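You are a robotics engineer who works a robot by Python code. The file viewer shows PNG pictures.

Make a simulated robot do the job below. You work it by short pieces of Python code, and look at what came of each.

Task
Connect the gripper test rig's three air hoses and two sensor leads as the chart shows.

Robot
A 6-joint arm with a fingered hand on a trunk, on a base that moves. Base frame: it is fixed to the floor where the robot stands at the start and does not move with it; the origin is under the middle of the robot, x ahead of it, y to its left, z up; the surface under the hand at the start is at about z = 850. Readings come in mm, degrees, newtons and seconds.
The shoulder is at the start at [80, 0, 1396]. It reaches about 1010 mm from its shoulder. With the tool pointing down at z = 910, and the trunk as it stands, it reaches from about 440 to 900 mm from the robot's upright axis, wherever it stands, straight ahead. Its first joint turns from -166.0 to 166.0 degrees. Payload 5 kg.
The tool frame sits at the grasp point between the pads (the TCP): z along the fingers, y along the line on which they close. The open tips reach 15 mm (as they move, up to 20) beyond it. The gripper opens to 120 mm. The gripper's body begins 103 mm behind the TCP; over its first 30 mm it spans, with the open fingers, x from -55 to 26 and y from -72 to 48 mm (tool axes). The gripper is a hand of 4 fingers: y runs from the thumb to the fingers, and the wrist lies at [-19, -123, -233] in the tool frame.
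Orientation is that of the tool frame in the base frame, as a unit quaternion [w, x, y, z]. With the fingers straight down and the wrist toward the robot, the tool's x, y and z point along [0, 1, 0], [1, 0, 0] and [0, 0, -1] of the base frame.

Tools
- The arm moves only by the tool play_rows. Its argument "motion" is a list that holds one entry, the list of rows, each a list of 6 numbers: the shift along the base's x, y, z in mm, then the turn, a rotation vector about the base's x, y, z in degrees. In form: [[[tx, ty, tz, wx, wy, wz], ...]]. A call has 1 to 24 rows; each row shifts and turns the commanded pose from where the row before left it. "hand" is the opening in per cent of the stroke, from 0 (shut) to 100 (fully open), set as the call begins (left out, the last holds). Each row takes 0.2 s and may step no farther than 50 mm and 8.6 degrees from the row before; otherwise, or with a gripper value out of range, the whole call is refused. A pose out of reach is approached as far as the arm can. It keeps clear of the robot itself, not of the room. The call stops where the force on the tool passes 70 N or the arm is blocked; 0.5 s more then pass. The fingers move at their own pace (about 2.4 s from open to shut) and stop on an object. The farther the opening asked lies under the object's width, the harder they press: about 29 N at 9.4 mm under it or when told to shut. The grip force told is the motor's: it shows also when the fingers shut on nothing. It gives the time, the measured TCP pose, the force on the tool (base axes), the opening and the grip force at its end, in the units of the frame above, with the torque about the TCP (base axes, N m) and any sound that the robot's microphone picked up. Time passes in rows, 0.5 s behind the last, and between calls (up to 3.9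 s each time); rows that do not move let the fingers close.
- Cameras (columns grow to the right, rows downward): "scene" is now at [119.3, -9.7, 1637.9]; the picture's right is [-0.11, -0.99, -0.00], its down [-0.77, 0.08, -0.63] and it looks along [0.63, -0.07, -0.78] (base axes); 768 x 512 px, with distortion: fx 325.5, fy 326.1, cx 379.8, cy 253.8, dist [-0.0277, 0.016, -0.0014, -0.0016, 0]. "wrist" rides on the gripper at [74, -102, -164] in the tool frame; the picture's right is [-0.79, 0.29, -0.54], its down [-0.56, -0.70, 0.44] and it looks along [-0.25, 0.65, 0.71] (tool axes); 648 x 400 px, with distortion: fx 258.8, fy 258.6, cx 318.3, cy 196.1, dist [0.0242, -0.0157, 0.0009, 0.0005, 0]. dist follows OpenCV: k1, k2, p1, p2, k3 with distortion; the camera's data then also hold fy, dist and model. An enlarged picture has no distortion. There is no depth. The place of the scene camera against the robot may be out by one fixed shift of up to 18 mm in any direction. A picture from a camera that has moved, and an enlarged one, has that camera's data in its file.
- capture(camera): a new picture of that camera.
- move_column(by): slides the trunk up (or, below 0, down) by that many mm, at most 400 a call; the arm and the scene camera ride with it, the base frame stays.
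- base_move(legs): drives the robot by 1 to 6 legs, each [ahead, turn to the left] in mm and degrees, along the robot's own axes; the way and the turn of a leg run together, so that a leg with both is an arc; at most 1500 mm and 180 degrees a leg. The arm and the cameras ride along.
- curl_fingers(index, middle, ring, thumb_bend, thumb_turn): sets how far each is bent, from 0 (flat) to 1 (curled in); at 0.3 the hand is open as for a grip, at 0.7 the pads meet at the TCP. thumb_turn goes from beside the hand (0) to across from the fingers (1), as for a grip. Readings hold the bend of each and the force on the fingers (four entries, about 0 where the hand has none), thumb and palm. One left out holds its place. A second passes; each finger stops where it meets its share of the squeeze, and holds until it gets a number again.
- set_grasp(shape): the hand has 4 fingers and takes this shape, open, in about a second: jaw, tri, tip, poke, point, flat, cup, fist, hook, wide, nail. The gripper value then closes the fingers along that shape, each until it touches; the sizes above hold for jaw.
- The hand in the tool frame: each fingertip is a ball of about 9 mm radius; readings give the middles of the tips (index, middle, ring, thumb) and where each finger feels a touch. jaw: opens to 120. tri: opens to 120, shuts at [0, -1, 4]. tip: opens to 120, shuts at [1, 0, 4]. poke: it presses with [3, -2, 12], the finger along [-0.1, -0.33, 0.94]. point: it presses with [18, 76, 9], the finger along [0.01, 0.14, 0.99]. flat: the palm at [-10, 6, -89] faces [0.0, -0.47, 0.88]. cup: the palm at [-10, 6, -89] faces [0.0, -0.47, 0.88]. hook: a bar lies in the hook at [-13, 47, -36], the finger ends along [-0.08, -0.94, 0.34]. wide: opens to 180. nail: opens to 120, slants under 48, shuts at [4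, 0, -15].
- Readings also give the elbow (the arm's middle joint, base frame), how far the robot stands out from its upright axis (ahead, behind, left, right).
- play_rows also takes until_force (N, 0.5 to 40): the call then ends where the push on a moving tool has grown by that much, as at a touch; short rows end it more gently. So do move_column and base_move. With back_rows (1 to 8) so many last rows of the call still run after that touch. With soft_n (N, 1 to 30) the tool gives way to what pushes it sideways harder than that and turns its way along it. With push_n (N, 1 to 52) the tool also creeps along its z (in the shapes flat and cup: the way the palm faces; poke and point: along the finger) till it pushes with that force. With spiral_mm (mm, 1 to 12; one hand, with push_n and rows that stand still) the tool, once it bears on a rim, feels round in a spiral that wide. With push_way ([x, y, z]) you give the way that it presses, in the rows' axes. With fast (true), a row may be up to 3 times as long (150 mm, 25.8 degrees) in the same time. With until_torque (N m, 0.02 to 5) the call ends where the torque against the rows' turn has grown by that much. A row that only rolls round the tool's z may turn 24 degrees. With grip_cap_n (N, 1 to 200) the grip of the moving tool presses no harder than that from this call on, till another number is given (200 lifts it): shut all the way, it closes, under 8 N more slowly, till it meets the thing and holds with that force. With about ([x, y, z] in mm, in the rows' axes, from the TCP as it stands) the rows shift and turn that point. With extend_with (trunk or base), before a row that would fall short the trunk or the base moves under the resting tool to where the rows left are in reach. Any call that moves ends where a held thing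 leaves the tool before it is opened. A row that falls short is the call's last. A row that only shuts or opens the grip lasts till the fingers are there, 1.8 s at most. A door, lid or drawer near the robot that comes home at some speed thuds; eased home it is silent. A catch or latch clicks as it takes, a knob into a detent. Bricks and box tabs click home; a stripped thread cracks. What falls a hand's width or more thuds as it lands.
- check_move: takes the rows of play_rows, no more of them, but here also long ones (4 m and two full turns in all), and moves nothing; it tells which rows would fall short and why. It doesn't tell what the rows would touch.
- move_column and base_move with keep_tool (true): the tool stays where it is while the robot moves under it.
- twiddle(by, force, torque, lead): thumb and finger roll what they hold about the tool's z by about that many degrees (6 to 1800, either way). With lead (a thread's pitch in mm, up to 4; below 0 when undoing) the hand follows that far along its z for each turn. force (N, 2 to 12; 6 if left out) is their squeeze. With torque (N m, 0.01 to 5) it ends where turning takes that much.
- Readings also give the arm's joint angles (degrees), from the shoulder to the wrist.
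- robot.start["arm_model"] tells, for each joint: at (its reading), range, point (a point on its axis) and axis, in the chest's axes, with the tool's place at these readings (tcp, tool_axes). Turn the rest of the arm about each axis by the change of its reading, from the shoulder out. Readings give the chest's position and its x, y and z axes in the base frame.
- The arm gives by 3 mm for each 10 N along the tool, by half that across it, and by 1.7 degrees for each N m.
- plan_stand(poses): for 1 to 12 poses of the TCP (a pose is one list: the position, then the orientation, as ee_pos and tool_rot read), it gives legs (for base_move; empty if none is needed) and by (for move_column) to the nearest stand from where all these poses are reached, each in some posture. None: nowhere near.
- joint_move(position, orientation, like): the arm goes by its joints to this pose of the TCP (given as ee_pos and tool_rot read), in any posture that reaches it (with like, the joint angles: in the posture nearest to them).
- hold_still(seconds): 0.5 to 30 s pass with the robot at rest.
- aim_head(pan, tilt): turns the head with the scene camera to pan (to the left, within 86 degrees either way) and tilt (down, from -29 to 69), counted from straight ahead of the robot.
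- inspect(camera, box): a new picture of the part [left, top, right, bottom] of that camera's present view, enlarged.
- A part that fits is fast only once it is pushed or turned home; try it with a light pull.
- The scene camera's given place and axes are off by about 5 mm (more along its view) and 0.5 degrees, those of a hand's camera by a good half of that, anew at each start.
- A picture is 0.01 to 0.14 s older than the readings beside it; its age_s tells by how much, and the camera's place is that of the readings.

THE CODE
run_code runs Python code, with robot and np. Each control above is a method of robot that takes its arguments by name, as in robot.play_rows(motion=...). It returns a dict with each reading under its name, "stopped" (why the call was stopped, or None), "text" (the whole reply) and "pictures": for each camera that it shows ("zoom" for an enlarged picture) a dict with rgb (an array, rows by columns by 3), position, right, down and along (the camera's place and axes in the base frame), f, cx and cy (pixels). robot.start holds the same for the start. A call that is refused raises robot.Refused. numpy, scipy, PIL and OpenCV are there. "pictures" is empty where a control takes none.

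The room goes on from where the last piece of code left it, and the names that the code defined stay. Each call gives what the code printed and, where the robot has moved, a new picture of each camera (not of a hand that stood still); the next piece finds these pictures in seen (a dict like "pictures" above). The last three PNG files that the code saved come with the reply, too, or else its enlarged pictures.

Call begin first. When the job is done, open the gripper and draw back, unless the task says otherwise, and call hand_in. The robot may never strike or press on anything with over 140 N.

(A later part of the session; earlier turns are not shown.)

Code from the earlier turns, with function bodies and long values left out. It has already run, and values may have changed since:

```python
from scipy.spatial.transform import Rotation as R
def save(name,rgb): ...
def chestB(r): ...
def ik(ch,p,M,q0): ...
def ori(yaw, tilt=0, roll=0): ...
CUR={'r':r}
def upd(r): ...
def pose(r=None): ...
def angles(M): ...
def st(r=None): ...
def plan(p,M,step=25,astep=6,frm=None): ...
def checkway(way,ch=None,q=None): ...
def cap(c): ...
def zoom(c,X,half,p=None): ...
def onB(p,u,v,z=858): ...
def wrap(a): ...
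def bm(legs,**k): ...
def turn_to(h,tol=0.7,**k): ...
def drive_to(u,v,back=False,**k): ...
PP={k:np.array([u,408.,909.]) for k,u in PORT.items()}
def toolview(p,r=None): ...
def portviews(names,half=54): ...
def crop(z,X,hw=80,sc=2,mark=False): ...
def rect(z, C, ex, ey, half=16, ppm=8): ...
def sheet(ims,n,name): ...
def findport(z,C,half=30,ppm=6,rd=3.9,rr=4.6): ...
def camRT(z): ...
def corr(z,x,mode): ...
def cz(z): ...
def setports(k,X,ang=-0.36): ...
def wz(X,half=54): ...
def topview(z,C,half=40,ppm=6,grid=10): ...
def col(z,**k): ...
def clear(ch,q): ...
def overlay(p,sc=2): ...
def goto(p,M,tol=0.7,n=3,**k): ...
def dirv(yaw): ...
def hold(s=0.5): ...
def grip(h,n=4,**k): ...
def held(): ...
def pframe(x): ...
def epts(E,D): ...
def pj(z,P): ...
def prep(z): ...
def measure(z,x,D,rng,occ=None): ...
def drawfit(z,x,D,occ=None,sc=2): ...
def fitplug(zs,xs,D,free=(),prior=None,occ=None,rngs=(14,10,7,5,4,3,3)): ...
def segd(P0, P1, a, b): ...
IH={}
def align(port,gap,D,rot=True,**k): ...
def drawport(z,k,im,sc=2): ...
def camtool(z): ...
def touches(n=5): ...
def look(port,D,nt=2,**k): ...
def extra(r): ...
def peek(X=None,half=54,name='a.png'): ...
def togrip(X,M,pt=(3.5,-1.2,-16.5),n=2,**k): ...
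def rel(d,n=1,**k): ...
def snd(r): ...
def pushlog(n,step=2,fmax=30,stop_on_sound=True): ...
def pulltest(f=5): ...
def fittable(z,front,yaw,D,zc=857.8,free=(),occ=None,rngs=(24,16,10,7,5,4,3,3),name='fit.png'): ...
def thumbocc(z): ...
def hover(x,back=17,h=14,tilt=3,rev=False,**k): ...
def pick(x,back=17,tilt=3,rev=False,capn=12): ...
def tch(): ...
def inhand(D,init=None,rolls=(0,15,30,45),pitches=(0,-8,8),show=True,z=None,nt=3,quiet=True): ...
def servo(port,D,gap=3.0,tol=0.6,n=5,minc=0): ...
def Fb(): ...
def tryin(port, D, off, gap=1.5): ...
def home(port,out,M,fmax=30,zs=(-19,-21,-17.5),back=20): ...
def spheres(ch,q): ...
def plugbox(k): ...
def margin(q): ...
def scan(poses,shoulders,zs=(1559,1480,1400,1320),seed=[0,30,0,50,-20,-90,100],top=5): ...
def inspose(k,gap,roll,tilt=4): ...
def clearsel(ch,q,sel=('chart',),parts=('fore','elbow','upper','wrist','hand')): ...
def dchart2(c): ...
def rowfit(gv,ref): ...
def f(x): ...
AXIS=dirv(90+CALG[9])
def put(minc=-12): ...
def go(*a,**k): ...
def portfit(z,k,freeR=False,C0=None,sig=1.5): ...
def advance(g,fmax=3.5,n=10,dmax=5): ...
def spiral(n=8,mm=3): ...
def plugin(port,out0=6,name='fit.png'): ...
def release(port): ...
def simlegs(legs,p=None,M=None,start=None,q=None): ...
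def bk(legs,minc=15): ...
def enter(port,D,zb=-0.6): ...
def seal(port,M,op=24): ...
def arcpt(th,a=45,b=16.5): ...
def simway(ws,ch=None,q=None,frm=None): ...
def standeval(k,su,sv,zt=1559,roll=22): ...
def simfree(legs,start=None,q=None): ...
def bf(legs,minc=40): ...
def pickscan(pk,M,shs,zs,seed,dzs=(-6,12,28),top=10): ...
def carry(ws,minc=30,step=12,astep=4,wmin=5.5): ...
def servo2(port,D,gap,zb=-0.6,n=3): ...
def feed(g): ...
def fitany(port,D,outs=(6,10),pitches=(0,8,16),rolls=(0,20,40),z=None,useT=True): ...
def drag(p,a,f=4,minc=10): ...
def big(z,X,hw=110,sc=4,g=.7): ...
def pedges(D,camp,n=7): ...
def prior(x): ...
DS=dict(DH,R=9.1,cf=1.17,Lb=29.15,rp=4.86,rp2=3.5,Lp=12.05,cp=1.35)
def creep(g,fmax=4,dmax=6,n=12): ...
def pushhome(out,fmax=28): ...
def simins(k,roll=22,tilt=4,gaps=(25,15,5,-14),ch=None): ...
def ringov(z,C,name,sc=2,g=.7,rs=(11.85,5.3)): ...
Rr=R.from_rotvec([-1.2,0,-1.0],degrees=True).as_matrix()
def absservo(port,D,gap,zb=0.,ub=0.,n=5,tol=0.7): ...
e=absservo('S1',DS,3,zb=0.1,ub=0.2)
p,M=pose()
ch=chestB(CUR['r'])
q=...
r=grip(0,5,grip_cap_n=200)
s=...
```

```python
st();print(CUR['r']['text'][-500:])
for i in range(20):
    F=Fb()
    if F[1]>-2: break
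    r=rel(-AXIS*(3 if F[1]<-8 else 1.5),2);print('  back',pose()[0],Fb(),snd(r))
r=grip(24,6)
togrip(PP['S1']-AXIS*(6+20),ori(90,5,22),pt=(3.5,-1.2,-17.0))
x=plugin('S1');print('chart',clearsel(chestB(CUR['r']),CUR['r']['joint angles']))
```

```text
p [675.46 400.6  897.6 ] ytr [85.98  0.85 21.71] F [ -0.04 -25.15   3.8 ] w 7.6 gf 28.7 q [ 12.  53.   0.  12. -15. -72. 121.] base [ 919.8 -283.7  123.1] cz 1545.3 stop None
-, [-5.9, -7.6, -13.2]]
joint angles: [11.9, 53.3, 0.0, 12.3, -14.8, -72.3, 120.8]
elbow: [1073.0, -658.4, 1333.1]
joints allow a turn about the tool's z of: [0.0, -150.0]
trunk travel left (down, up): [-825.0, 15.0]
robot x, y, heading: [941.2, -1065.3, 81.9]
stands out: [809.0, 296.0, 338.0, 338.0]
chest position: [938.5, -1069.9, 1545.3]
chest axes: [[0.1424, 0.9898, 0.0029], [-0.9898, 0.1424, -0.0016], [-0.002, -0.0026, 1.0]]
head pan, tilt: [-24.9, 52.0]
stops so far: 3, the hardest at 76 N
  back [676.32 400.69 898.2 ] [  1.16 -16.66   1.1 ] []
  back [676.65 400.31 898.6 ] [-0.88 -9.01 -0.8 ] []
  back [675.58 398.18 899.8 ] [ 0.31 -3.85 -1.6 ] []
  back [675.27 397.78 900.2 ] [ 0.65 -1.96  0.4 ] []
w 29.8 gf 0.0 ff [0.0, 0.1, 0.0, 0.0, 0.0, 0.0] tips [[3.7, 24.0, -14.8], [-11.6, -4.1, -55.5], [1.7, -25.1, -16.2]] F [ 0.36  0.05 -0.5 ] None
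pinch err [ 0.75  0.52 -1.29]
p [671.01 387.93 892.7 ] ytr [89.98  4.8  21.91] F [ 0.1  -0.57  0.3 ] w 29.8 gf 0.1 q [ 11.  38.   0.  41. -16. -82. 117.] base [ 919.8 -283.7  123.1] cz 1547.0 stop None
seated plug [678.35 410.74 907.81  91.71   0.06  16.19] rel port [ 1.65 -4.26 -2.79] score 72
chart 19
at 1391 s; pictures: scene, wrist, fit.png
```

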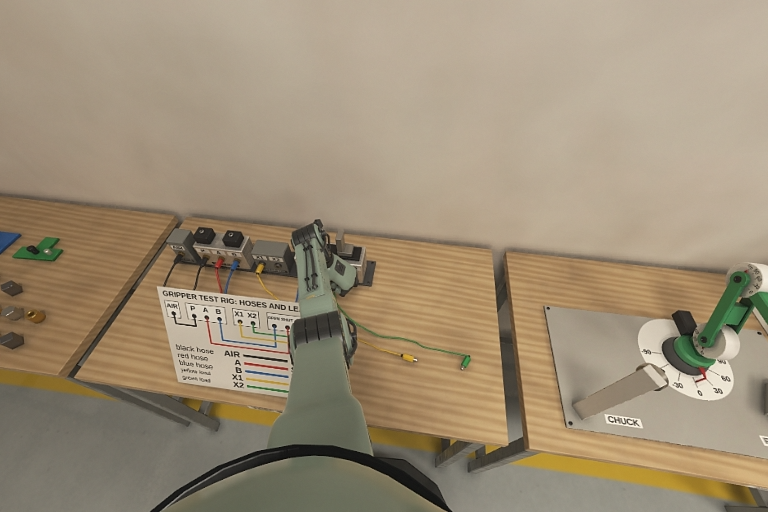

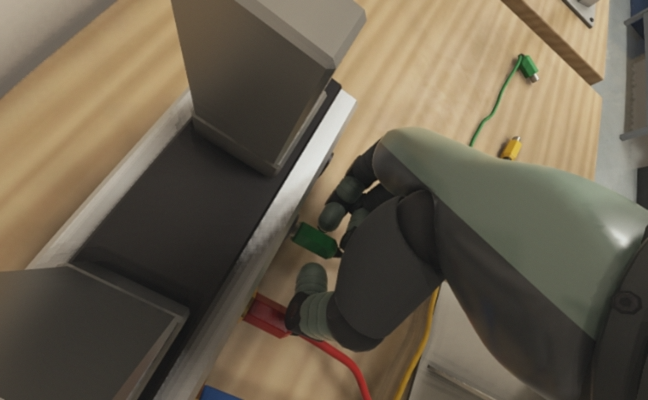

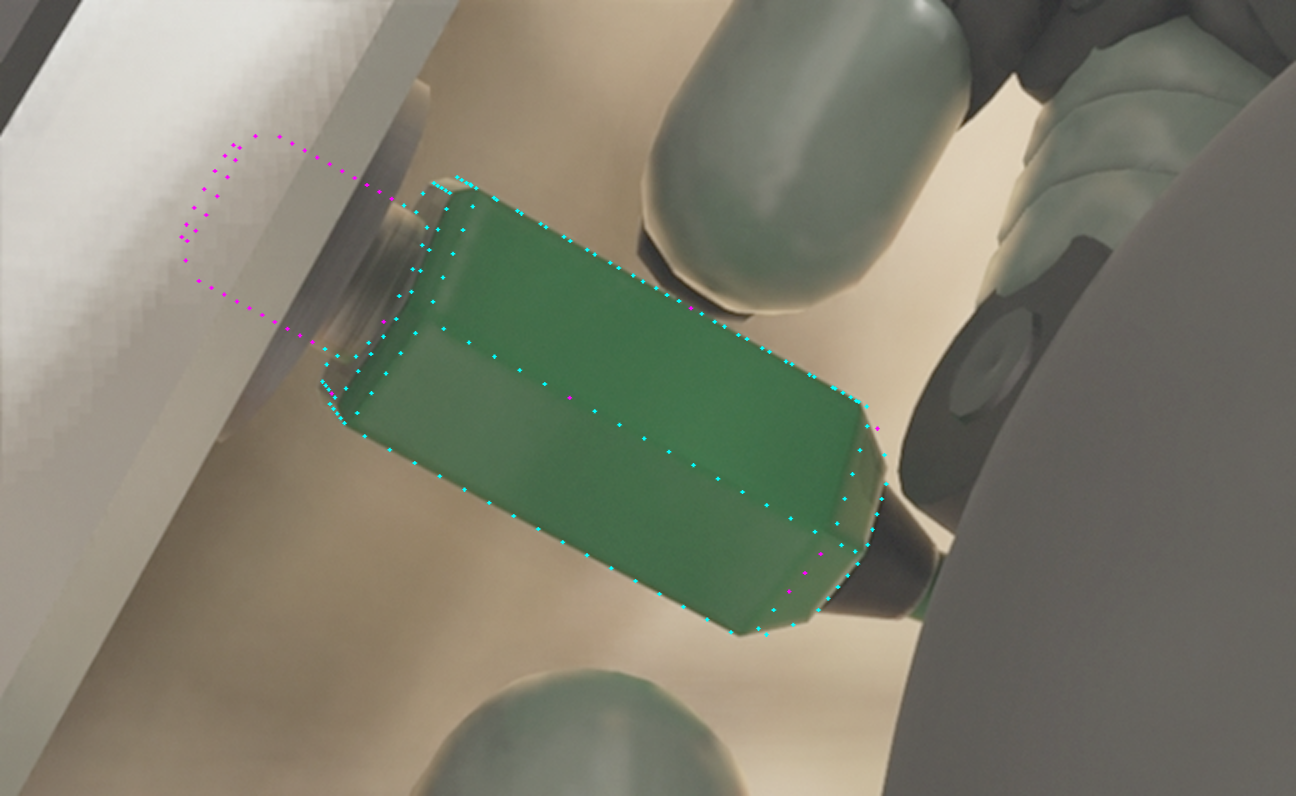

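```python
PP['S1']=np.array([677.6,415.0,910.3])
def pushhome2(out,fmax=30,slip=3.5):
    p0=pose()[0].copy();s=[];F=Fb()
    for i in range(16):
        c=np.array([np.clip(F[0]*.35,-1,1) if abs(F[0])>1.2 else 0,0,np.clip(F[2]*.35,-1,1) if abs(F[2])>1.2 else 0])
        r=rel(AXIS*2+c,2);F=Fb();s=snd(r);adv=(pose()[0]-p0)@AXIS
        print(i,'adv %.1f'%adv,'F',F,'gf',r['finger_force'],'w',r['grip_width'],'J4',r['joint angles'][3],s,r['stopped'])
        if s or r['stopped'] or -F[1]>fmax or adv>out+slip or r['joint angles'][3]<16: break
    if s: pushlog(1,2,fmax)
    return s
togrip(PP['S1']-AXIS*(4.3+21),ori(90,5,22),pt=(3.5,-1.2,-17.8))
r=grip(0,7,grip_cap_n=200);tch()
s=[]
if r['finger_force']>22: s=pushhome2(4.3)
if s: pulltest(4.5)
peek(PP['S1']-AXIS*15)
```

```text
pinch err [ 1.51  2.44 -0.01]
p [671.77 388.73 892.8 ] ytr [90.    4.91 21.87] F [-0.9   0.27 -0.5 ] w 29.8 gf 0.1 q [ 11.  39.   0.  40. -16. -82. 117.] base [ 919.8 -283.7  123.1] cz 1547.1 stop None
w 10.0 gf 28.7 ff [22.8, 0.1, 0.1, 0.1, 22.8, 0.0] tips [[4.7, 11.7, -14.5], [-10.9, -3.7, -68.3], [3.3, -16.6, -17.9]] F [-1.72 -0.31 -1.2 ] None
   w 10.0 [22.8, 0.1, 0.1, 0.1, 22.8, 0.0] [[5.4, 6.6, -18.4], None, None, [2.9, -9.7, -20.0]]
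0 adv 0.4 F [ 0.1  -4.83 -1.6 ] gf 29.1 w 9.8 J4 39.2 [] None
1 adv 0.7 F [ 0.37 -8.32 -0.4 ] gf 29.7 w 9.8 J4 37.9 [] None
2 adv 0.9 F [  2.51 -12.43  -0.5 ] gf 28.8 w 9.8 J4 37.2 [] None
3 adv 1.6 F [ -0.71 -13.91  -0.4 ] gf 29.4 w 9.9 J4 36.2 [] None
4 adv 3.1 F [ -0.64 -14.91   0.4 ] gf 28.8 w 8.4 J4 34.5 [] None
5 adv 5.8 F [ -2.78 -15.19  -0.2 ] gf 28.9 w 4.7 J4 33.0 [] None
6 adv 5.8 F [ -1.72 -16.26  -2.4 ] gf 28.9 w 4.0 J4 32.1 [] None
7 adv 8.8 F [ -2.22 -18.42  -2.3 ] gf 29.5 w 3.2 J4 29.8 [] None
at 1401 s; pictures: scene, wrist, a.png
```

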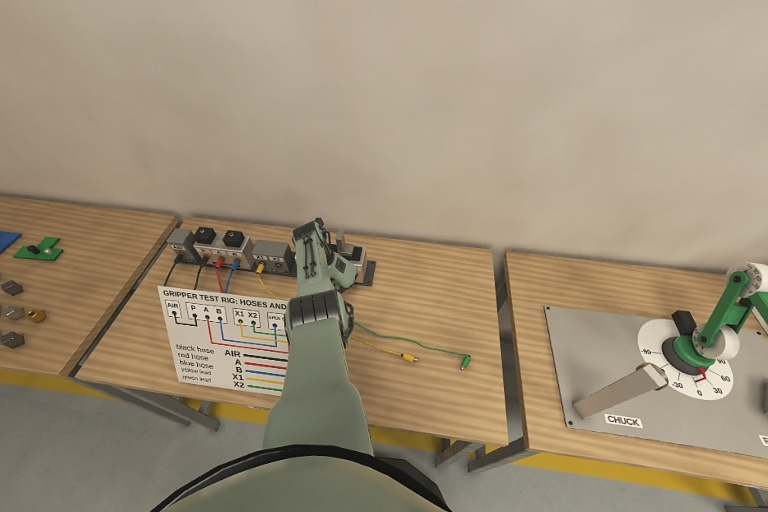

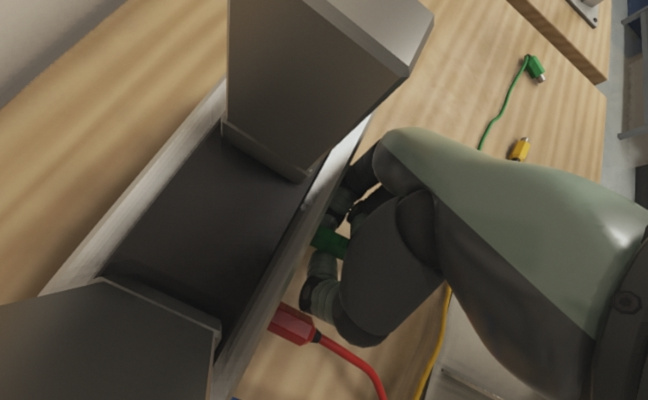

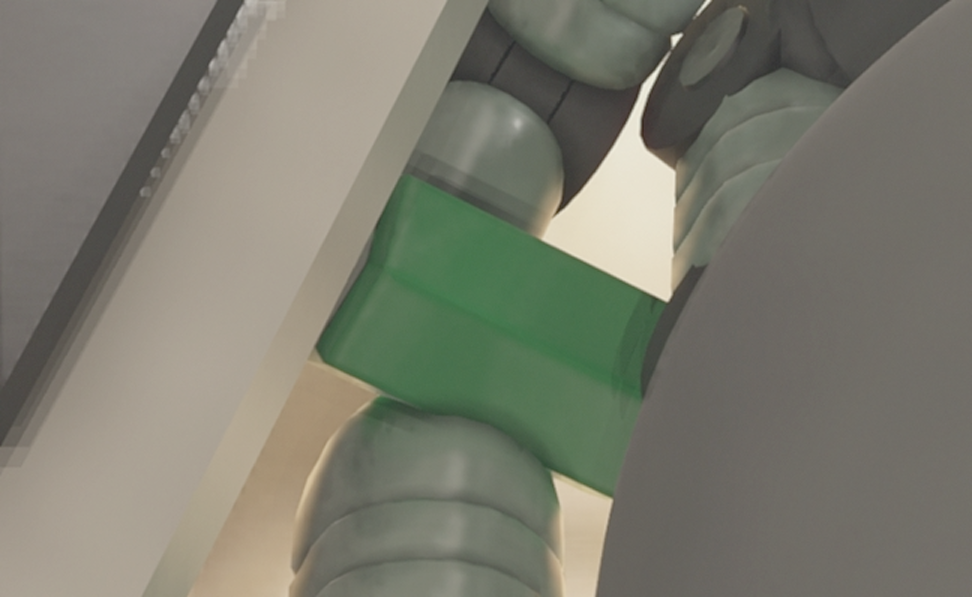

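```python
def unload():
    for i in range(20):
        F=Fb()
        if F[1]>-2: break
        r=rel(-AXIS*(3 if F[1]<-8 else 1.5),2)
    print('unloaded',pose()[0],Fb())
unload()
r=grip(25,6)
togrip(PP['S1']-AXIS*(4.3+28),ori(90,6,22),pt=(3.5,-1.2,-15.5))
x=plugin('S1',out0=4);print('chart',clearsel(chestB(CUR['r']),CUR['r']['joint angles']))
```

```text
unloaded [667.39 397.52 888.2 ] [-2.27  0.01 -6.5 ]
w 30.4 gf 0.0 ff [0.0, 3.2, 0.0, 0.0, 0.1, 0.1] tips [[2.9, 25.2, -15.0], [-12.2, -5.4, -55.3], [2.9, -24.6, -16.6]] F [ 0.36 -2.08  3.2 ] None
pinch err [-0.46  0.42  0.85]
p [671.69 382.29 896.6 ] ytr [89.9   6.05 21.89] F [ 0.18 -0.51 -1.2 ] w 30.3 gf 0.0 q [ 10.  36.   0.  47. -16. -84. 118.] base [ 919.8 -283.7  123.1] cz 1546.3 stop None
seated plug [677.67 411.34 907.56  90.47   2.63  27.33] rel port [ 0.07 -3.66 -2.74] score 72
chart 12
at 1409 s; pictures: scene, wrist, fit.png
```

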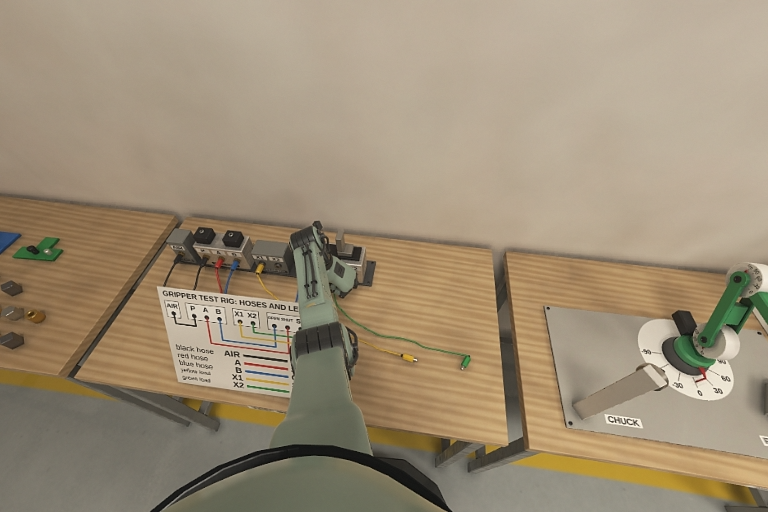

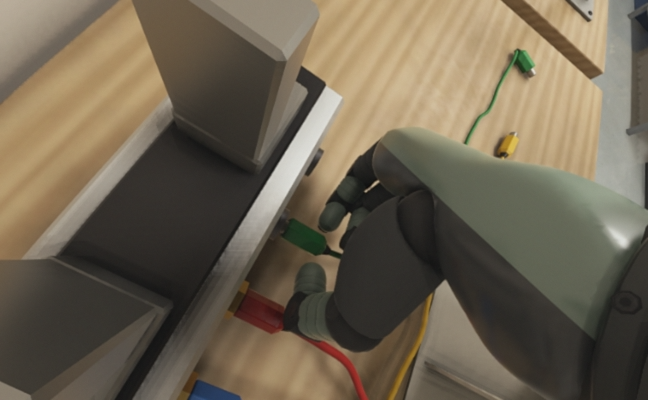

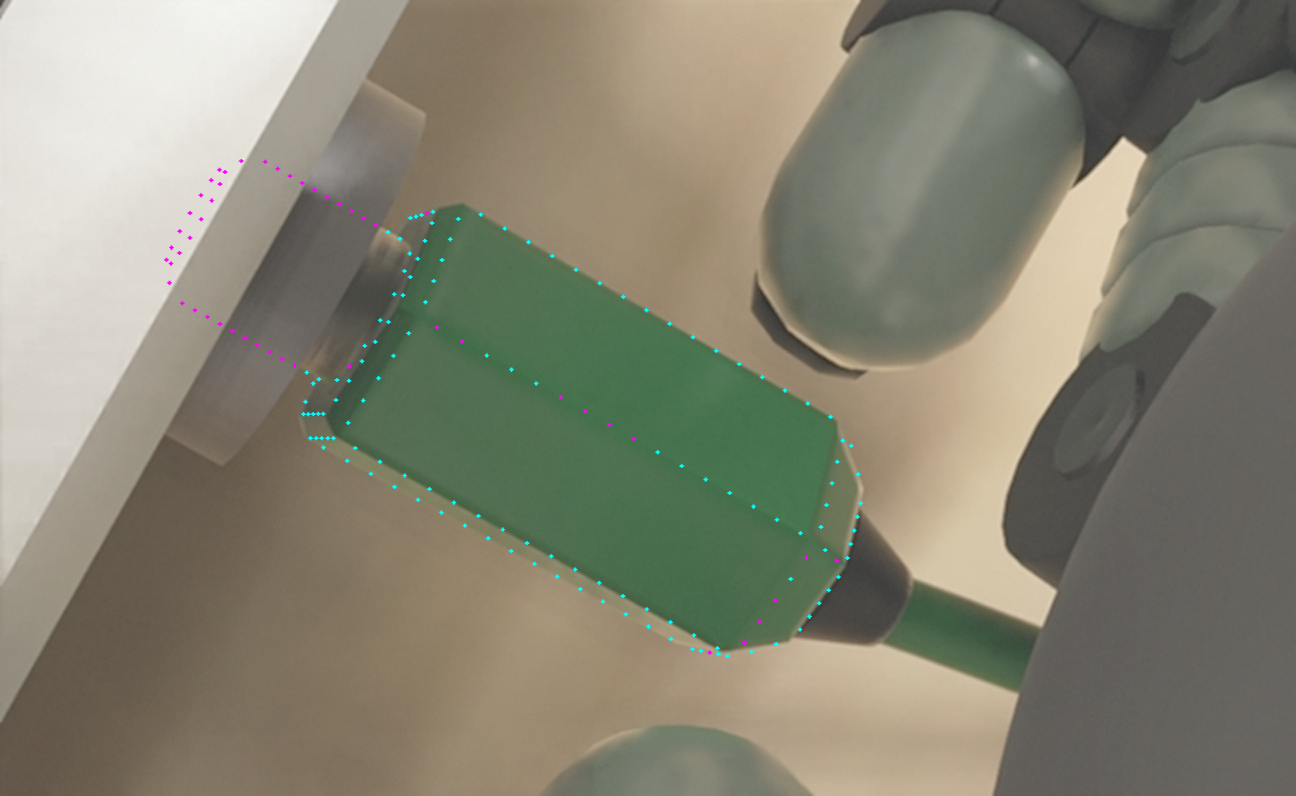

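```python
PP['S1']=np.array([677.3,415.0,910.9]);DS.update(R=8.98,Lb=28.8,rp=4.8,Lp=11.95)
togrip(PP['S1']-AXIS*(3.7+36),ori(90,3,22),pt=(3.5,-1.2,-15.0),minc=2)
r=grip(0,10,grip_cap_n=7);tch();st()
peek(PP['S1']-AXIS*25)
```

```text
pinch err [-0.02  0.32 -0.43]
p [674.44 373.53 896.8 ] ytr [90.14  3.41 22.17] F [ 0.56 -0.04  0.  ] w 30.3 gf 0.0 q [ 11.  36.   0.  47. -15. -86. 115.] base [ 919.8 -283.7  123.1] cz 1546.3 stop None
w 0.0 gf 6.9 ff [6.2, 0.0, 0.0, 0.1, 3.7, 0.0] tips [[6.2, 7.2, -14.1], [-12.3, -3.7, -69.8], [3.4, -13.0, -17.1]] F [ 1.56 -2.09  0.  ] None
   w 0.0 [6.2, 0.0, 0.0, 0.1, 3.7, 0.0] [[10.0, 1.9, -11.1], None, None, [9.5, -7.2, -9.1]]
p [672.48 371.67 896.9 ] ytr [90.14  3.41 22.17] F [ 1.56 -2.09  0.  ] w 0.0 gf 6.9 q [ 10.  36.   0.  47. -15. -86. 115.] base [ 919.8 -283.7  123.1] cz 1545.6 stop None
at 1413 s; pictures: scene, wrist, a.png
```

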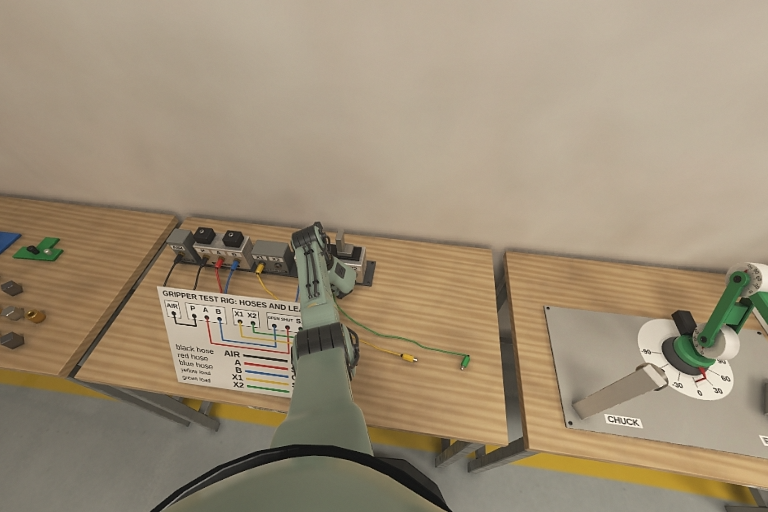

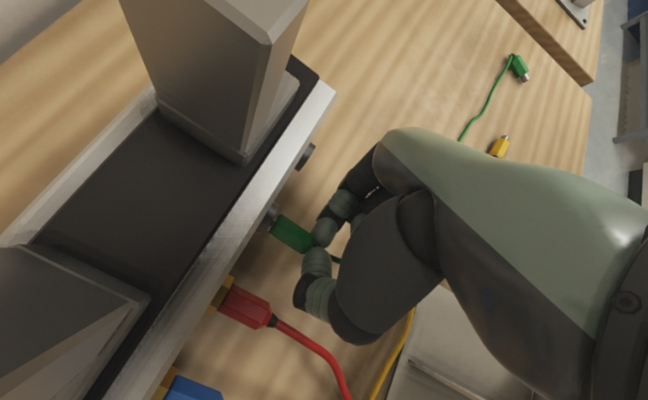

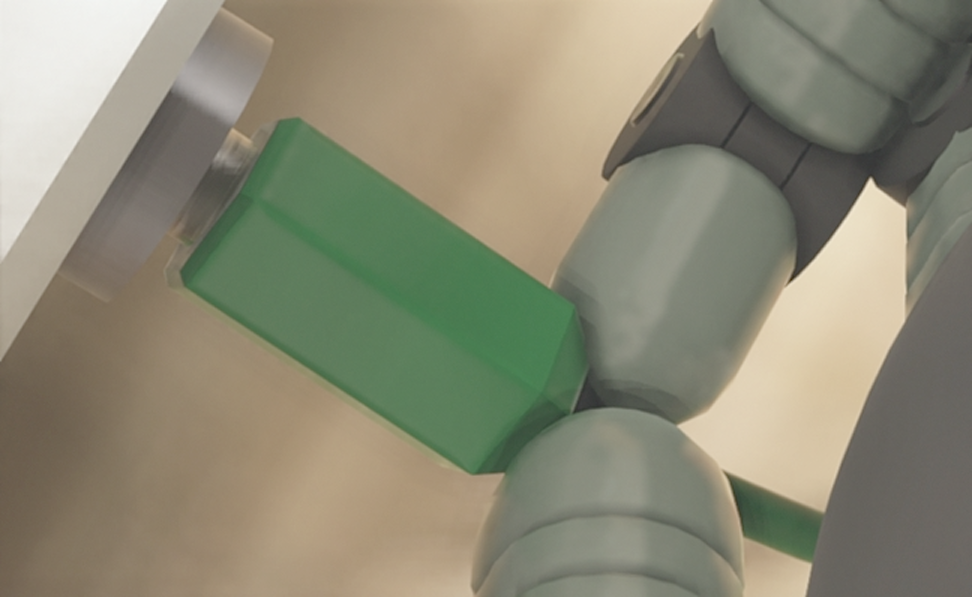

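```python
r=grip(25,6)
togrip(PP['S1']-AXIS*(3.7+18),ori(90,5,22),pt=(3.5,-1.2,-15.0),minc=2)
r=grip(0,7,grip_cap_n=200);r=hold(1.0);tch();print(Fb())
for i in range(3):
    F=Fb();c=np.array([np.clip(F[0]*.25,-.8,.8),0,np.clip((F[2]+.3)*.25,-.8,.8)])
    if np.hypot(F[0],F[2]+.3)<1.2: break
    rel(c,2);hold(1.0);print(Fb());tch()
peek(PP['S1']-AXIS*20)
```

```text
w 30.4 gf 0.1 ff [0.1, 0.0, 0.0, 0.1, 0.0, 0.0] tips [[3.8, 24.7, -14.9], [-11.9, -3.9, -55.0], [2.1, -25.4, -15.9]] F [-0.2   0.23  1.  ] None
pinch err [ 0.59 -0.38 -1.94]
p [673.34 391.03 895.7 ] ytr [89.96  5.15 22.14] F [ 0.61 -0.39  0.4 ] w 30.4 gf 0.0 q [ 11.  39.   0.  41. -16. -82. 117.] base [ 919.8 -283.7  123.1] cz 1546.8 stop None
w 9.8 gf 28.8 ff [23.6, 0.1, 0.0, 0.1, 21.9, 0.1] tips [[4.9, 11.9, -14.9], [-11.2, -2.2, -68.2], [3.2, -16.5, -17.1]] F [ 2.68 -0.18  1.  ] None
   w 9.8 [23.7, 0.1, 0.0, 0.1, 21.8, 0.0] [[4.6, 6.8, -12.7], None, None, [3.1, -11.8, -14.5]]
[ 2.11 -0.28  1.  ]
[1.78 0.09 3.4 ]
   w 9.4 [15.1, 0.0, 0.1, 0.1, 13.9, 0.0] [[3.1, 4.8, -11.4], None, None, [2.1, -10.3, -11.6]]
[ 1.32 -1.5   4.6 ]
   w 7.5 [26.6, 0.1, 0.1, 0.0, 26.2, 0.1] [[3.7, 5.3, -10.9], None, None, [1.4, -9.8, -12.0]]
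[ 2.14 -1.98  2.4 ]
   w 7.6 [29.0, 0.0, 0.1, 0.0, 26.8, 0.0] [[2.4, 4.6, -8.8], None, None, [0.7, -9.9, -11.4]]
at 1426 s; pictures: scene, wrist, a.png
```

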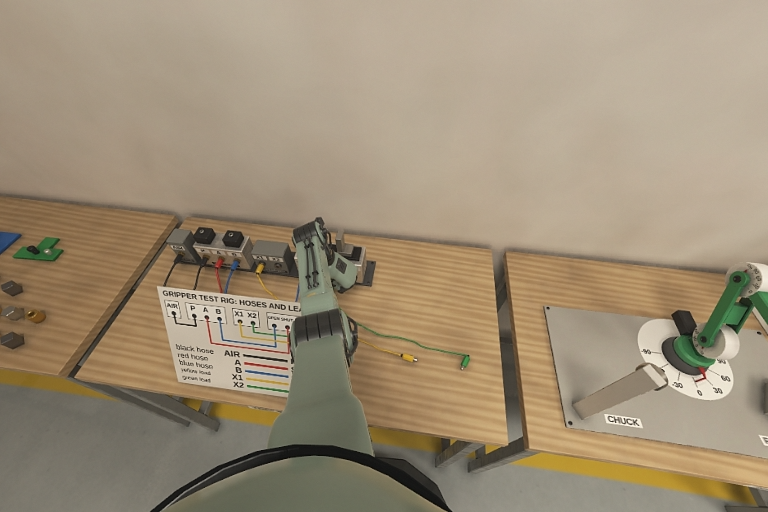

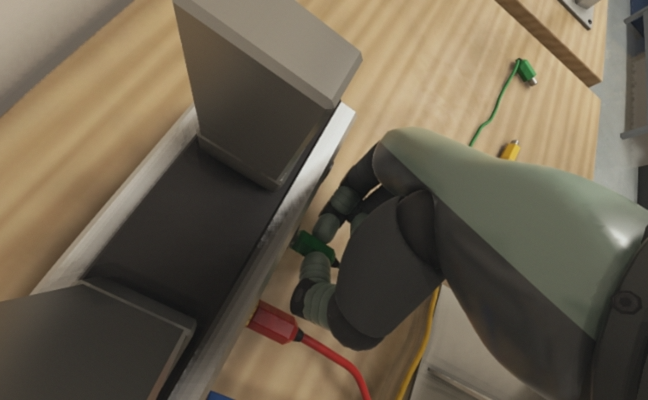

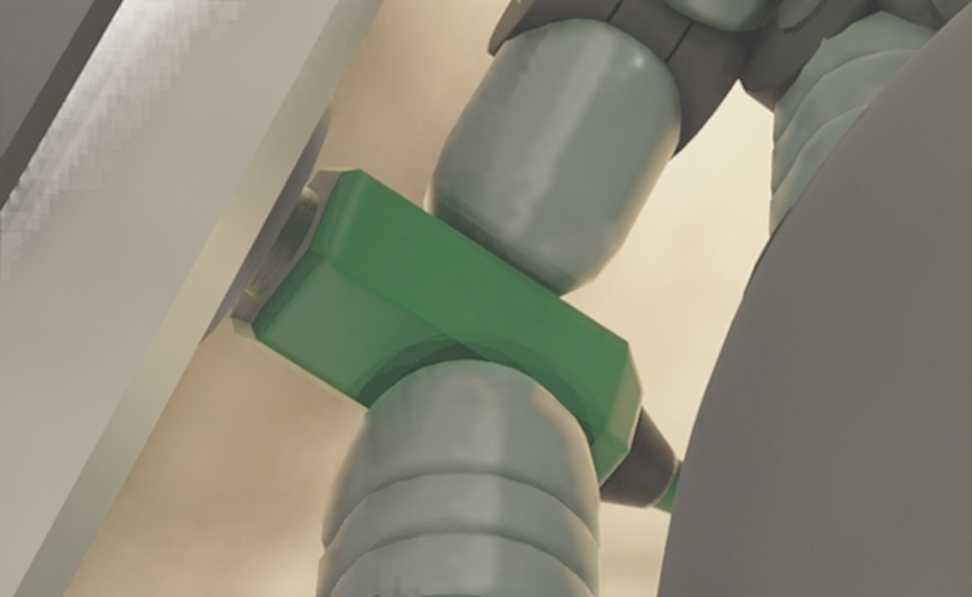

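```python
for i in range(2):
    F=Fb();c=np.array([np.clip(F[0]*.25,-.7,.7),0,np.clip((F[2]+.3)*.25,-.7,.7)])
    if np.hypot(F[0],F[2]+.3)<1.3: break
    rel(c,2);hold(1.0);print(Fb());tch()
def pushhome3(out,fmax=30,slip=3.5,gain=0.0):
    p0=pose()[0].copy();s=[];F=Fb()
    for i in range(16):
        c=np.array([np.clip(F[0]*gain,-.6,.6) if abs(F[0])>2 else 0,0,np.clip(F[2]*gain,-.6,.6) if abs(F[2])>2 else 0])
        r=rel(AXIS*2+c,2);F=Fb();s=snd(r);adv=(pose()[0]-p0)@AXIS
        print(i,'adv %.1f'%adv,'F',F,'w',r['grip_width'],'J4',r['joint angles'][3],[t for t in r.get('touch') or [] if t],s,r['stopped'])
        if s or r['stopped'] or -F[1]>fmax or adv>out+slip or r['joint angles'][3]<16: break
    if s: pushlog(1,2,fmax)
    return s
s=pushhome3(3.7,slip=4.5,gain=0.2)
if s: pulltest(4.5)
peek(PP['S1']-AXIS*20)
```

```text
[-0.45 -0.4   1.5 ]
   w 7.6 [28.0, 0.0, 0.0, 0.0, 25.9, 0.0] [[2.0, 5.0, -9.4], None, None, [1.9, -9.7, -10.0]]
[-0.23 -1.4   0.9 ]
   w 7.5 [27.0, 0.0, 0.0, 0.0, 26.1, 0.0] [[2.2, 4.8, -9.5], None, None, [0.5, -9.7, -10.5]]
0 adv 0.8 F [-1.45 -4.72  0.6 ] w 7.5 J4 41.3 [[2.1, 4.5, -9.3], [1.0, -9.9, -11.1]] [] None
1 adv 1.1 F [-0.18 -8.    0.8 ] w 7.5 J4 40.8 [[1.0, 5.1, -8.7], [0.5, -9.8, -10.5]] [] None
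2 adv 1.7 F [ 0.37 -8.32  2.  ] w 7.5 J4 40.1 [[2.1, 4.5, -9.8], [1.3, -9.8, -11.7]] [] None
3 adv 4.1 F [  1.13 -10.71   1.4 ] w 7.4 J4 39.2 [[1.9, 5.5, -9.3], [-1.0, -9.8, -11.6]] ['heard: snap'] None
0 [676.08 396.1  897.5 ] F [  1.08 -10.35   2.2 ] w 7.4 touch [[2.4, 5.5, -10.0], None, None, [-0.2, -10.0, -11.1]] [] None
  pull [676.01 396.03 897.9 ] [-0.42 -7.41  2.7 ] [] None
  pull [675.73 394.99 899.4 ] [ 0.91 -5.45  2.1 ] [] None
  pull [675.59 395.   899.3 ] [ 1.87 -3.81  3.1 ] [] None
  pull [675.64 394.78 899.9 ] [ 0.86 -2.04  2.2 ] [] None
  pull [675.71 394.7  899.9 ] [-0.01  0.92  2.8 ] [] None
  pull [675.43 393.8  899.2 ] [0.15 3.32 2.6 ] [] None
  pull [674.64 393.64 898.7 ] [0.38 7.91 2.3 ] [] None
at 1436 s; pictures: scene, wrist, a.png
```

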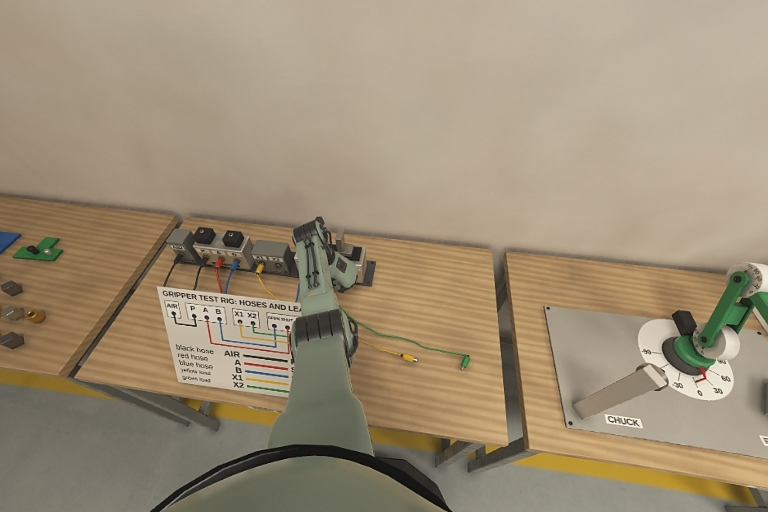

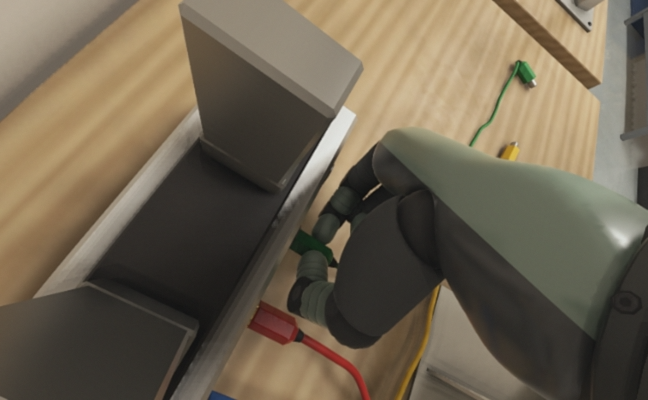

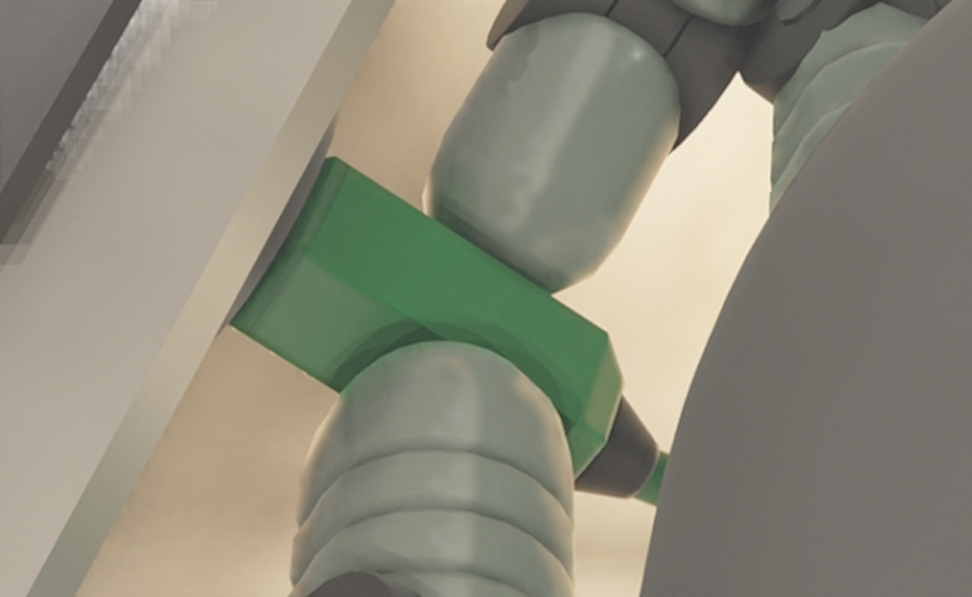

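```python
release('S1');col(1559,keep_tool=True)
go(p=[680,335,1020],M=ori(100,10,20),minc=15)
peek(PP['S1']-AXIS*15,54,'b.png')
go(p=[880,300,1080],M=ori(160,10,10),minc=20)
go(p=[1050,240,1000],M=ori(215,3,10),minc=20)
go(p=[1080,225,920],M=ori(240,3,3),minc=20)
z=wz(np.array([1070,190,858.]),70)
save('a.png',topview(z,np.array([1070,190,858.]),60,6))
```

```text
w 31.6 gf 0.1 ff [0.0, 0.1, 0.1, 0.0, 0.0, 0.1] tips [[3.3, 26.4, -14.9], [-11.0, -4.6, -56.2], [3.1, -26.5, -16.2]] F [ 0.63 -0.11 -0.1 ] None
clr (23, 'finger', 'grip') p [682.97 373.81 955.9 ] ytr [89.82  5.03 21.95] F [-0.34  0.24 -0.7 ] w 31.6 gf 0.1 q [ 11.  33.   0.  62. -16. -97. 113.] base [ 919.8 -283.7  123.1] cz 1544.7 stop None
p [683.   374.38 955.4 ] ytr [89.79  4.86 22.14] F [0.31 0.4  0.6 ] w 31.6 gf 0.1 q [ 11.  33.   0.  60. -16. -95. 113.] base [ 919.8 -283.7  123.1] cz 1557.5 stop None
clr (43, 'fore', 'chart') p [ 679.22  333.45 1020.4 ] ytr [99.97 10.08 19.43] F [-1.27  0.08  0.2 ] w 31.6 gf 0.0 q [   8.   24.    0.   85.  -20. -105.  104.] base [ 919.8 -283.7  123.1] cz 1557.4 stop None
clr (69, 'fore', 'chart') p [ 883.09  302.34 1078.7 ] ytr [160.39  10.05  10.17] F [ 0.55 -0.32 -0.2 ] w 31.3 gf 0.2 q [ 38.  12.   0. 112.   1. -95.  20.] base [ 919.8 -283.7  123.1] cz 1557.4 stop None
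clr (131, 'wrist', 'nbR') p [1048.97  239.02  999.1 ] ytr [-145.      2.93    9.7 ] F [ 0.08  0.21 -1.5 ] w 31.3 gf 0.0 q [ 64.  15.   0.  94.  26. -99. -58.] base [ 919.8 -283.7  123.1] cz 1557.4 stop None
clr (65, 'wrist', 'nbR') p [1079.66  226.28  919.7 ] ytr [-120.29    2.95    3.12] F [-0.26  0.3  -1.1 ] w 31.3 gf 0.1 q [ 70.  21.   0.  70.  34. -97. -93.] base [ 919.8 -283.7  123.1] cz 1557.4 stop None
at 1450 s; pictures: scene, wrist, b.png, a.png
```

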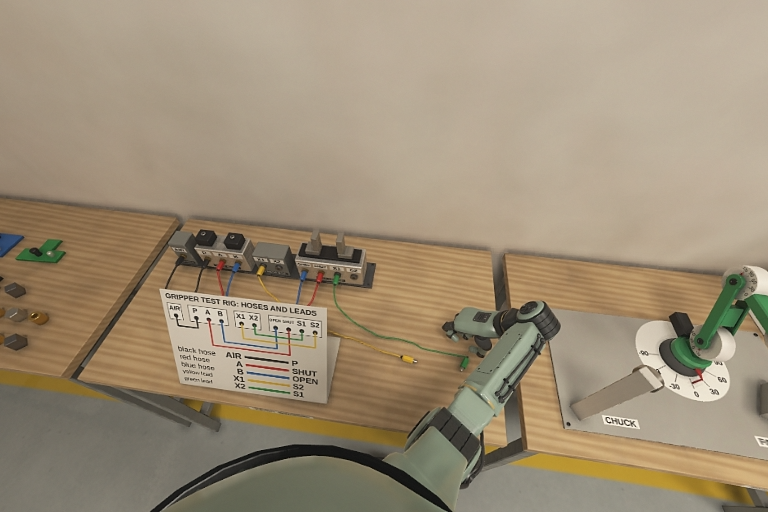

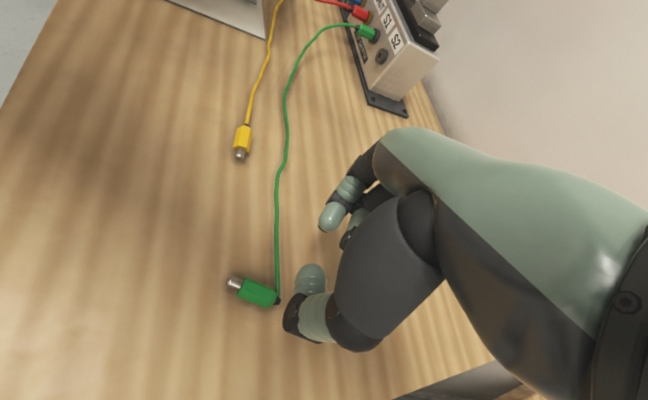

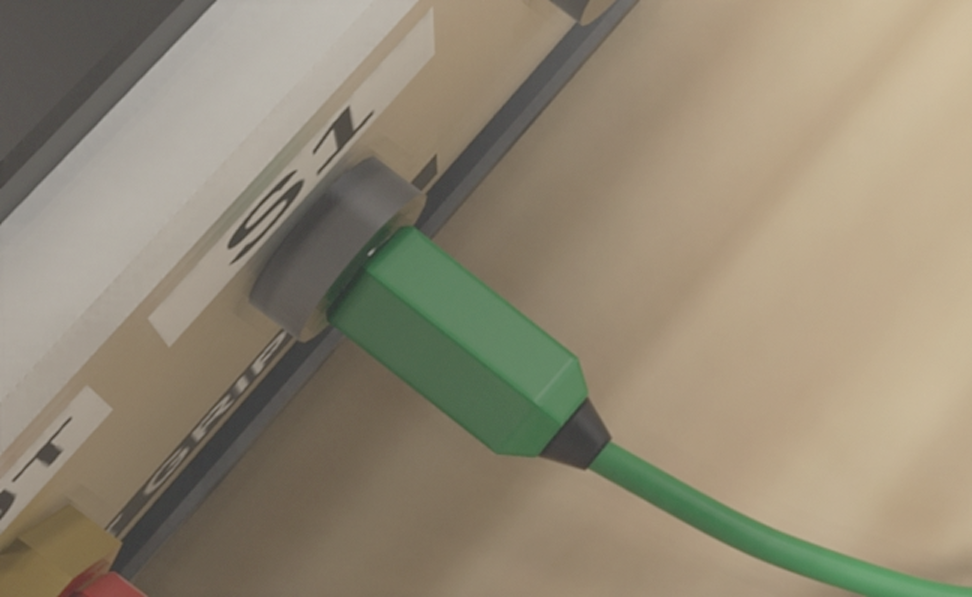

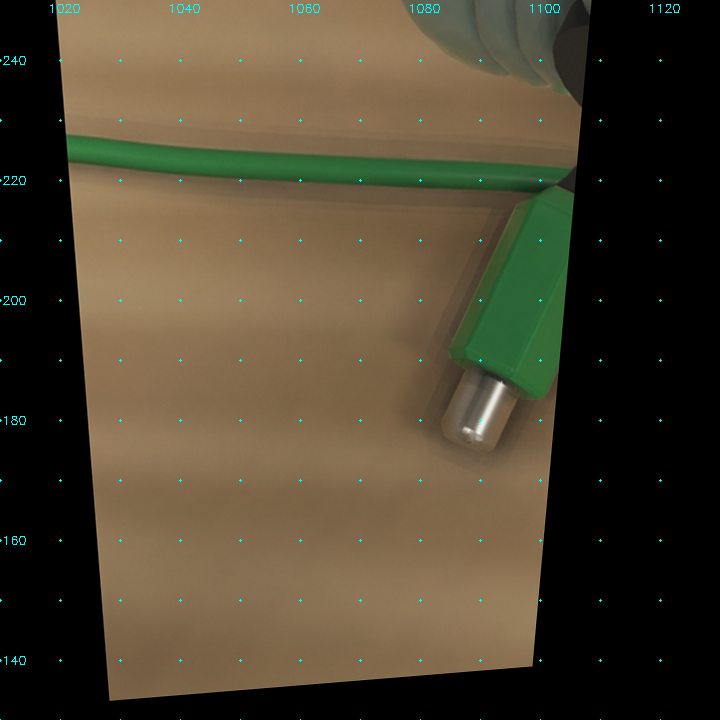

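```python
go(p=[1105,215,880],M=ori(262,4,0),minc=15)
z=wz(np.array([1097,197,858.]),54)
xg,_=fittable(z,(1093,187),247,DS,occ=thumbocc(z),name='a.png')
c=xg[:2]-17*dirv(xg[3])[:2];xq=xg.copy();xq[3]=xg[3]+19;xq[:2]=c+17*dirv(xq[3])[:2];print(xq)
M=ori(xq[3],4,0);pk=np.r_[c,858]-M@np.array([3.5,-1,-15.5])
simway([(pk+[0,0,20],(xq[3],4,0)),(pk+[0,0,-5],(xq[3],4,0))]);
```

```text
clr (26, 'wrist', 'nbR') p [1104.91  214.9   880.  ] ytr [-98.15   4.25   0.26] F [-0.98  0.21 -0.2 ] w 31.3 gf 0.0 q [  71.   34.    0.   40.   30.  -97. -121.] base [ 919.8 -283.7  123.1] cz 1558.7 stop None
table fit [1091.53  186.02  857.79  244.71    0.3     1.4 ] score 97
[1096.93  184.49  857.79  263.71    0.3     1.4 ]
[1098.07  203.9   862.29] (np.float64(263.70593848950716), 4, 0) (34, 'wrist', 'nbR') 0.0 3 [  71.   33.    0.   38.   29.  -95. -124.] hose 83
[1098.07  203.9   837.29] (np.float64(263.70593848950716), 4, 0) (23, 'tip', 'table') 0.0 15 [  71.   39.    0.   23.   29.  -87. -129.] hose 86
at 1451 s; pictures: scene, wrist, a.png
```

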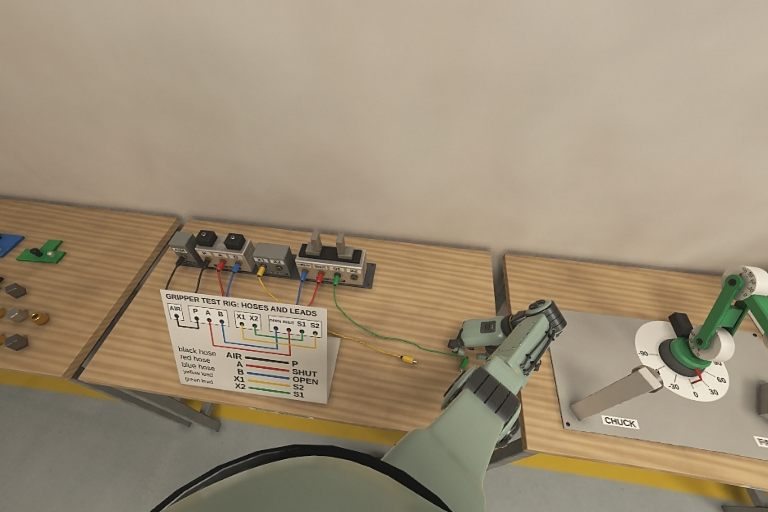

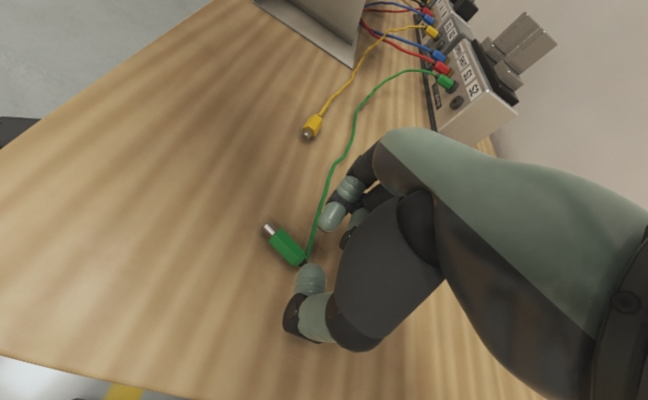

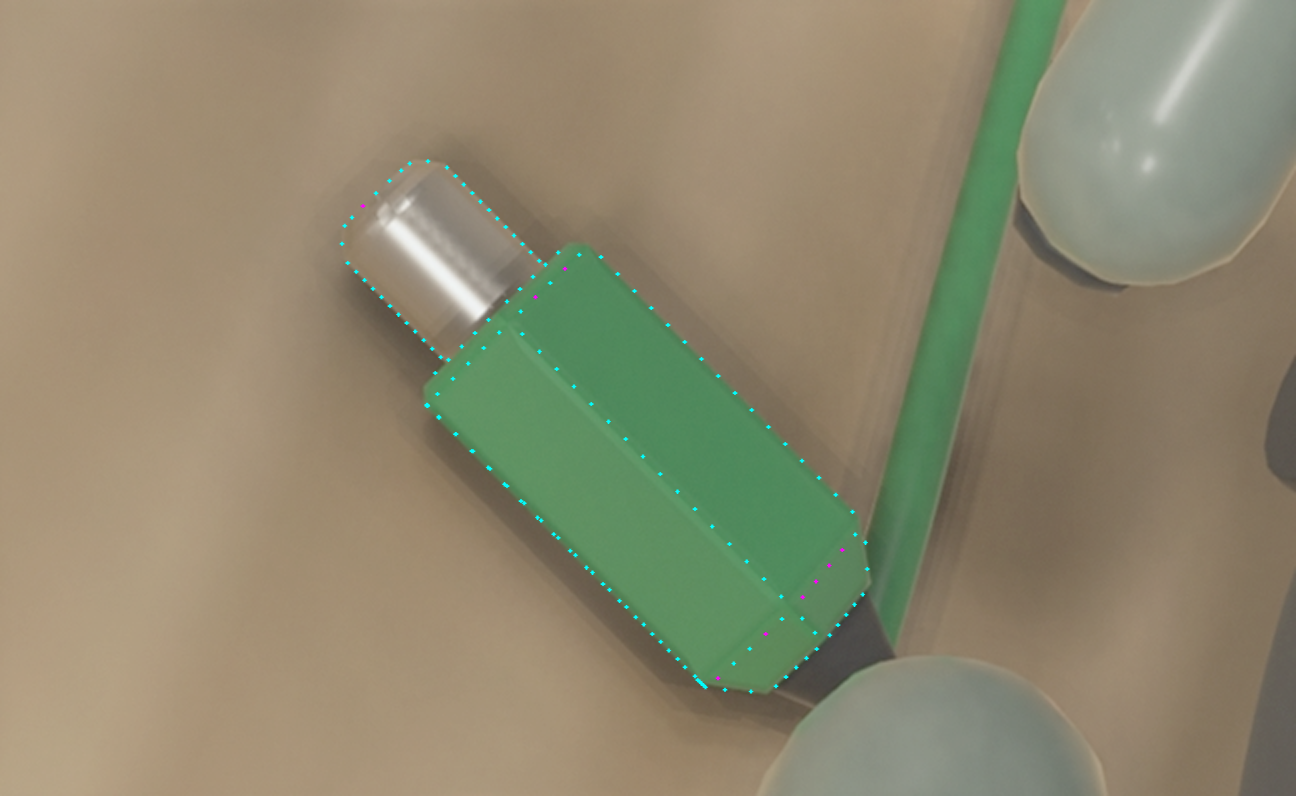

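```python
col(1530,keep_tool=True)
xq[0]+=1.0
pick(xq,back=17,tilt=4,capn=12)
x=inhand(DS,quiet=False)
```

```text
p [1104.82  214.69  879.8 ] ytr [-98.26   4.25   0.26] F [-0.29 -0.12  0.6 ] w 31.3 gf 0.2 q [  71.   31.    0.   49.   30. -103. -118.] base [ 919.8 -283.7  123.1] cz 1533.0 stop None
pinch err [-0.29 -0.44 -0.47]
p [1097.22  205.77  849.2 ] ytr [-96.2    3.92  -0.05] F [ 0.81 -0.62  0.1 ] w 31.3 gf 0.1 q [  71.   31.    0.   44.   29.  -98. -122.] base [ 919.8 -283.7  123.1] cz 1533.0 stop None
clr (21, 'tip', 'table') p [1098.25  205.35  843.9 ] ytr [-96.2    3.81  -0.01] F [-0.24 -0.48  0.7 ] w 31.3 gf 0.1 q [  71.   32.    0.   41.   29.  -97. -123.] base [ 919.8 -283.7  123.1] cz 1533.0 stop stopped in row 6: the force on the tool changed by as much as was asked; the commanded pose now lies on the row's line, as far along as the tool got
[1.0, 0.0, 0.1, 0.0, 0.0, 0.0] [[8.2, 19.5, -5.9], None, None, None]
w 15.3 gf 4.5 ff [4.8, 0.0, 0.0, 0.1, 4.0, 0.1] tips [[4.7, 14.1, -15.0], [-11.3, -3.9, -66.1], [2.8, -18.8, -15.9]] F [ 0.48 -0.24  2.2 ] None
w 12.4 gf 11.4 ff [11.5, 0.0, 0.0, 0.1, 10.2, 0.0] tips [[3.9, 13.1, -15.0], [-11.3, -3.3, -68.6], [2.7, -18.1, -17.4]] F [-0.8   0.76  3.6 ] None
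[[5.1, 8.5, -14.4], None, None, [0.9, -11.1, -14.6]]
p [1097.94  206.01  843.3 ] ytr [-96.2    3.81  -0.01] F [-0.8   0.76  3.6 ] w 12.4 gf 11.4 q [  71.   32.    0.   41.   29.  -97. -123.] base [ 919.8 -283.7  123.1] cz 1533.5 stop None
clr (34, 'wrist', 'nbR') p [1098.81  206.37  859.6 ] ytr [-96.2    3.81  -0.01] F [-0.07  0.08  0.4 ] w 8.8 gf 11.6 q [  71.   31.    0.   46.   29. -100. -121.] base [ 919.8 -283.7  123.1] cz 1533.4 stop None
[9.3, 0.0, 0.0, 0.0, 9.0, 0.0] [[5.9, 5.9, -13.3], None, None, [0.9, -9.8, -14.0]]
  score 82 [1100.03  185.19  870.09  -99.19    0.49  -10.04] tool [ 19.94  -2.4  -11.38] touchmid [  4.12  -2.17 -13.37] prior [ 2.68 -1.02  2.03]
  score 82 [1100.02  185.2   870.08  -99.24    0.42   49.98] tool [ 19.93  -2.39 -11.37] touchmid [  4.12  -2.17 -13.37] prior [ 2.69 -1.02  2.06]
  score 82 [1100.05  185.18  870.13  -99.16    0.51   49.92] tool [ 19.95  -2.42 -11.42] touchmid [  4.12  -2.17 -13.37] prior [ 2.71 -0.99  2.01]
at 1462 s; pictures: scene, wrist, fit.png
```

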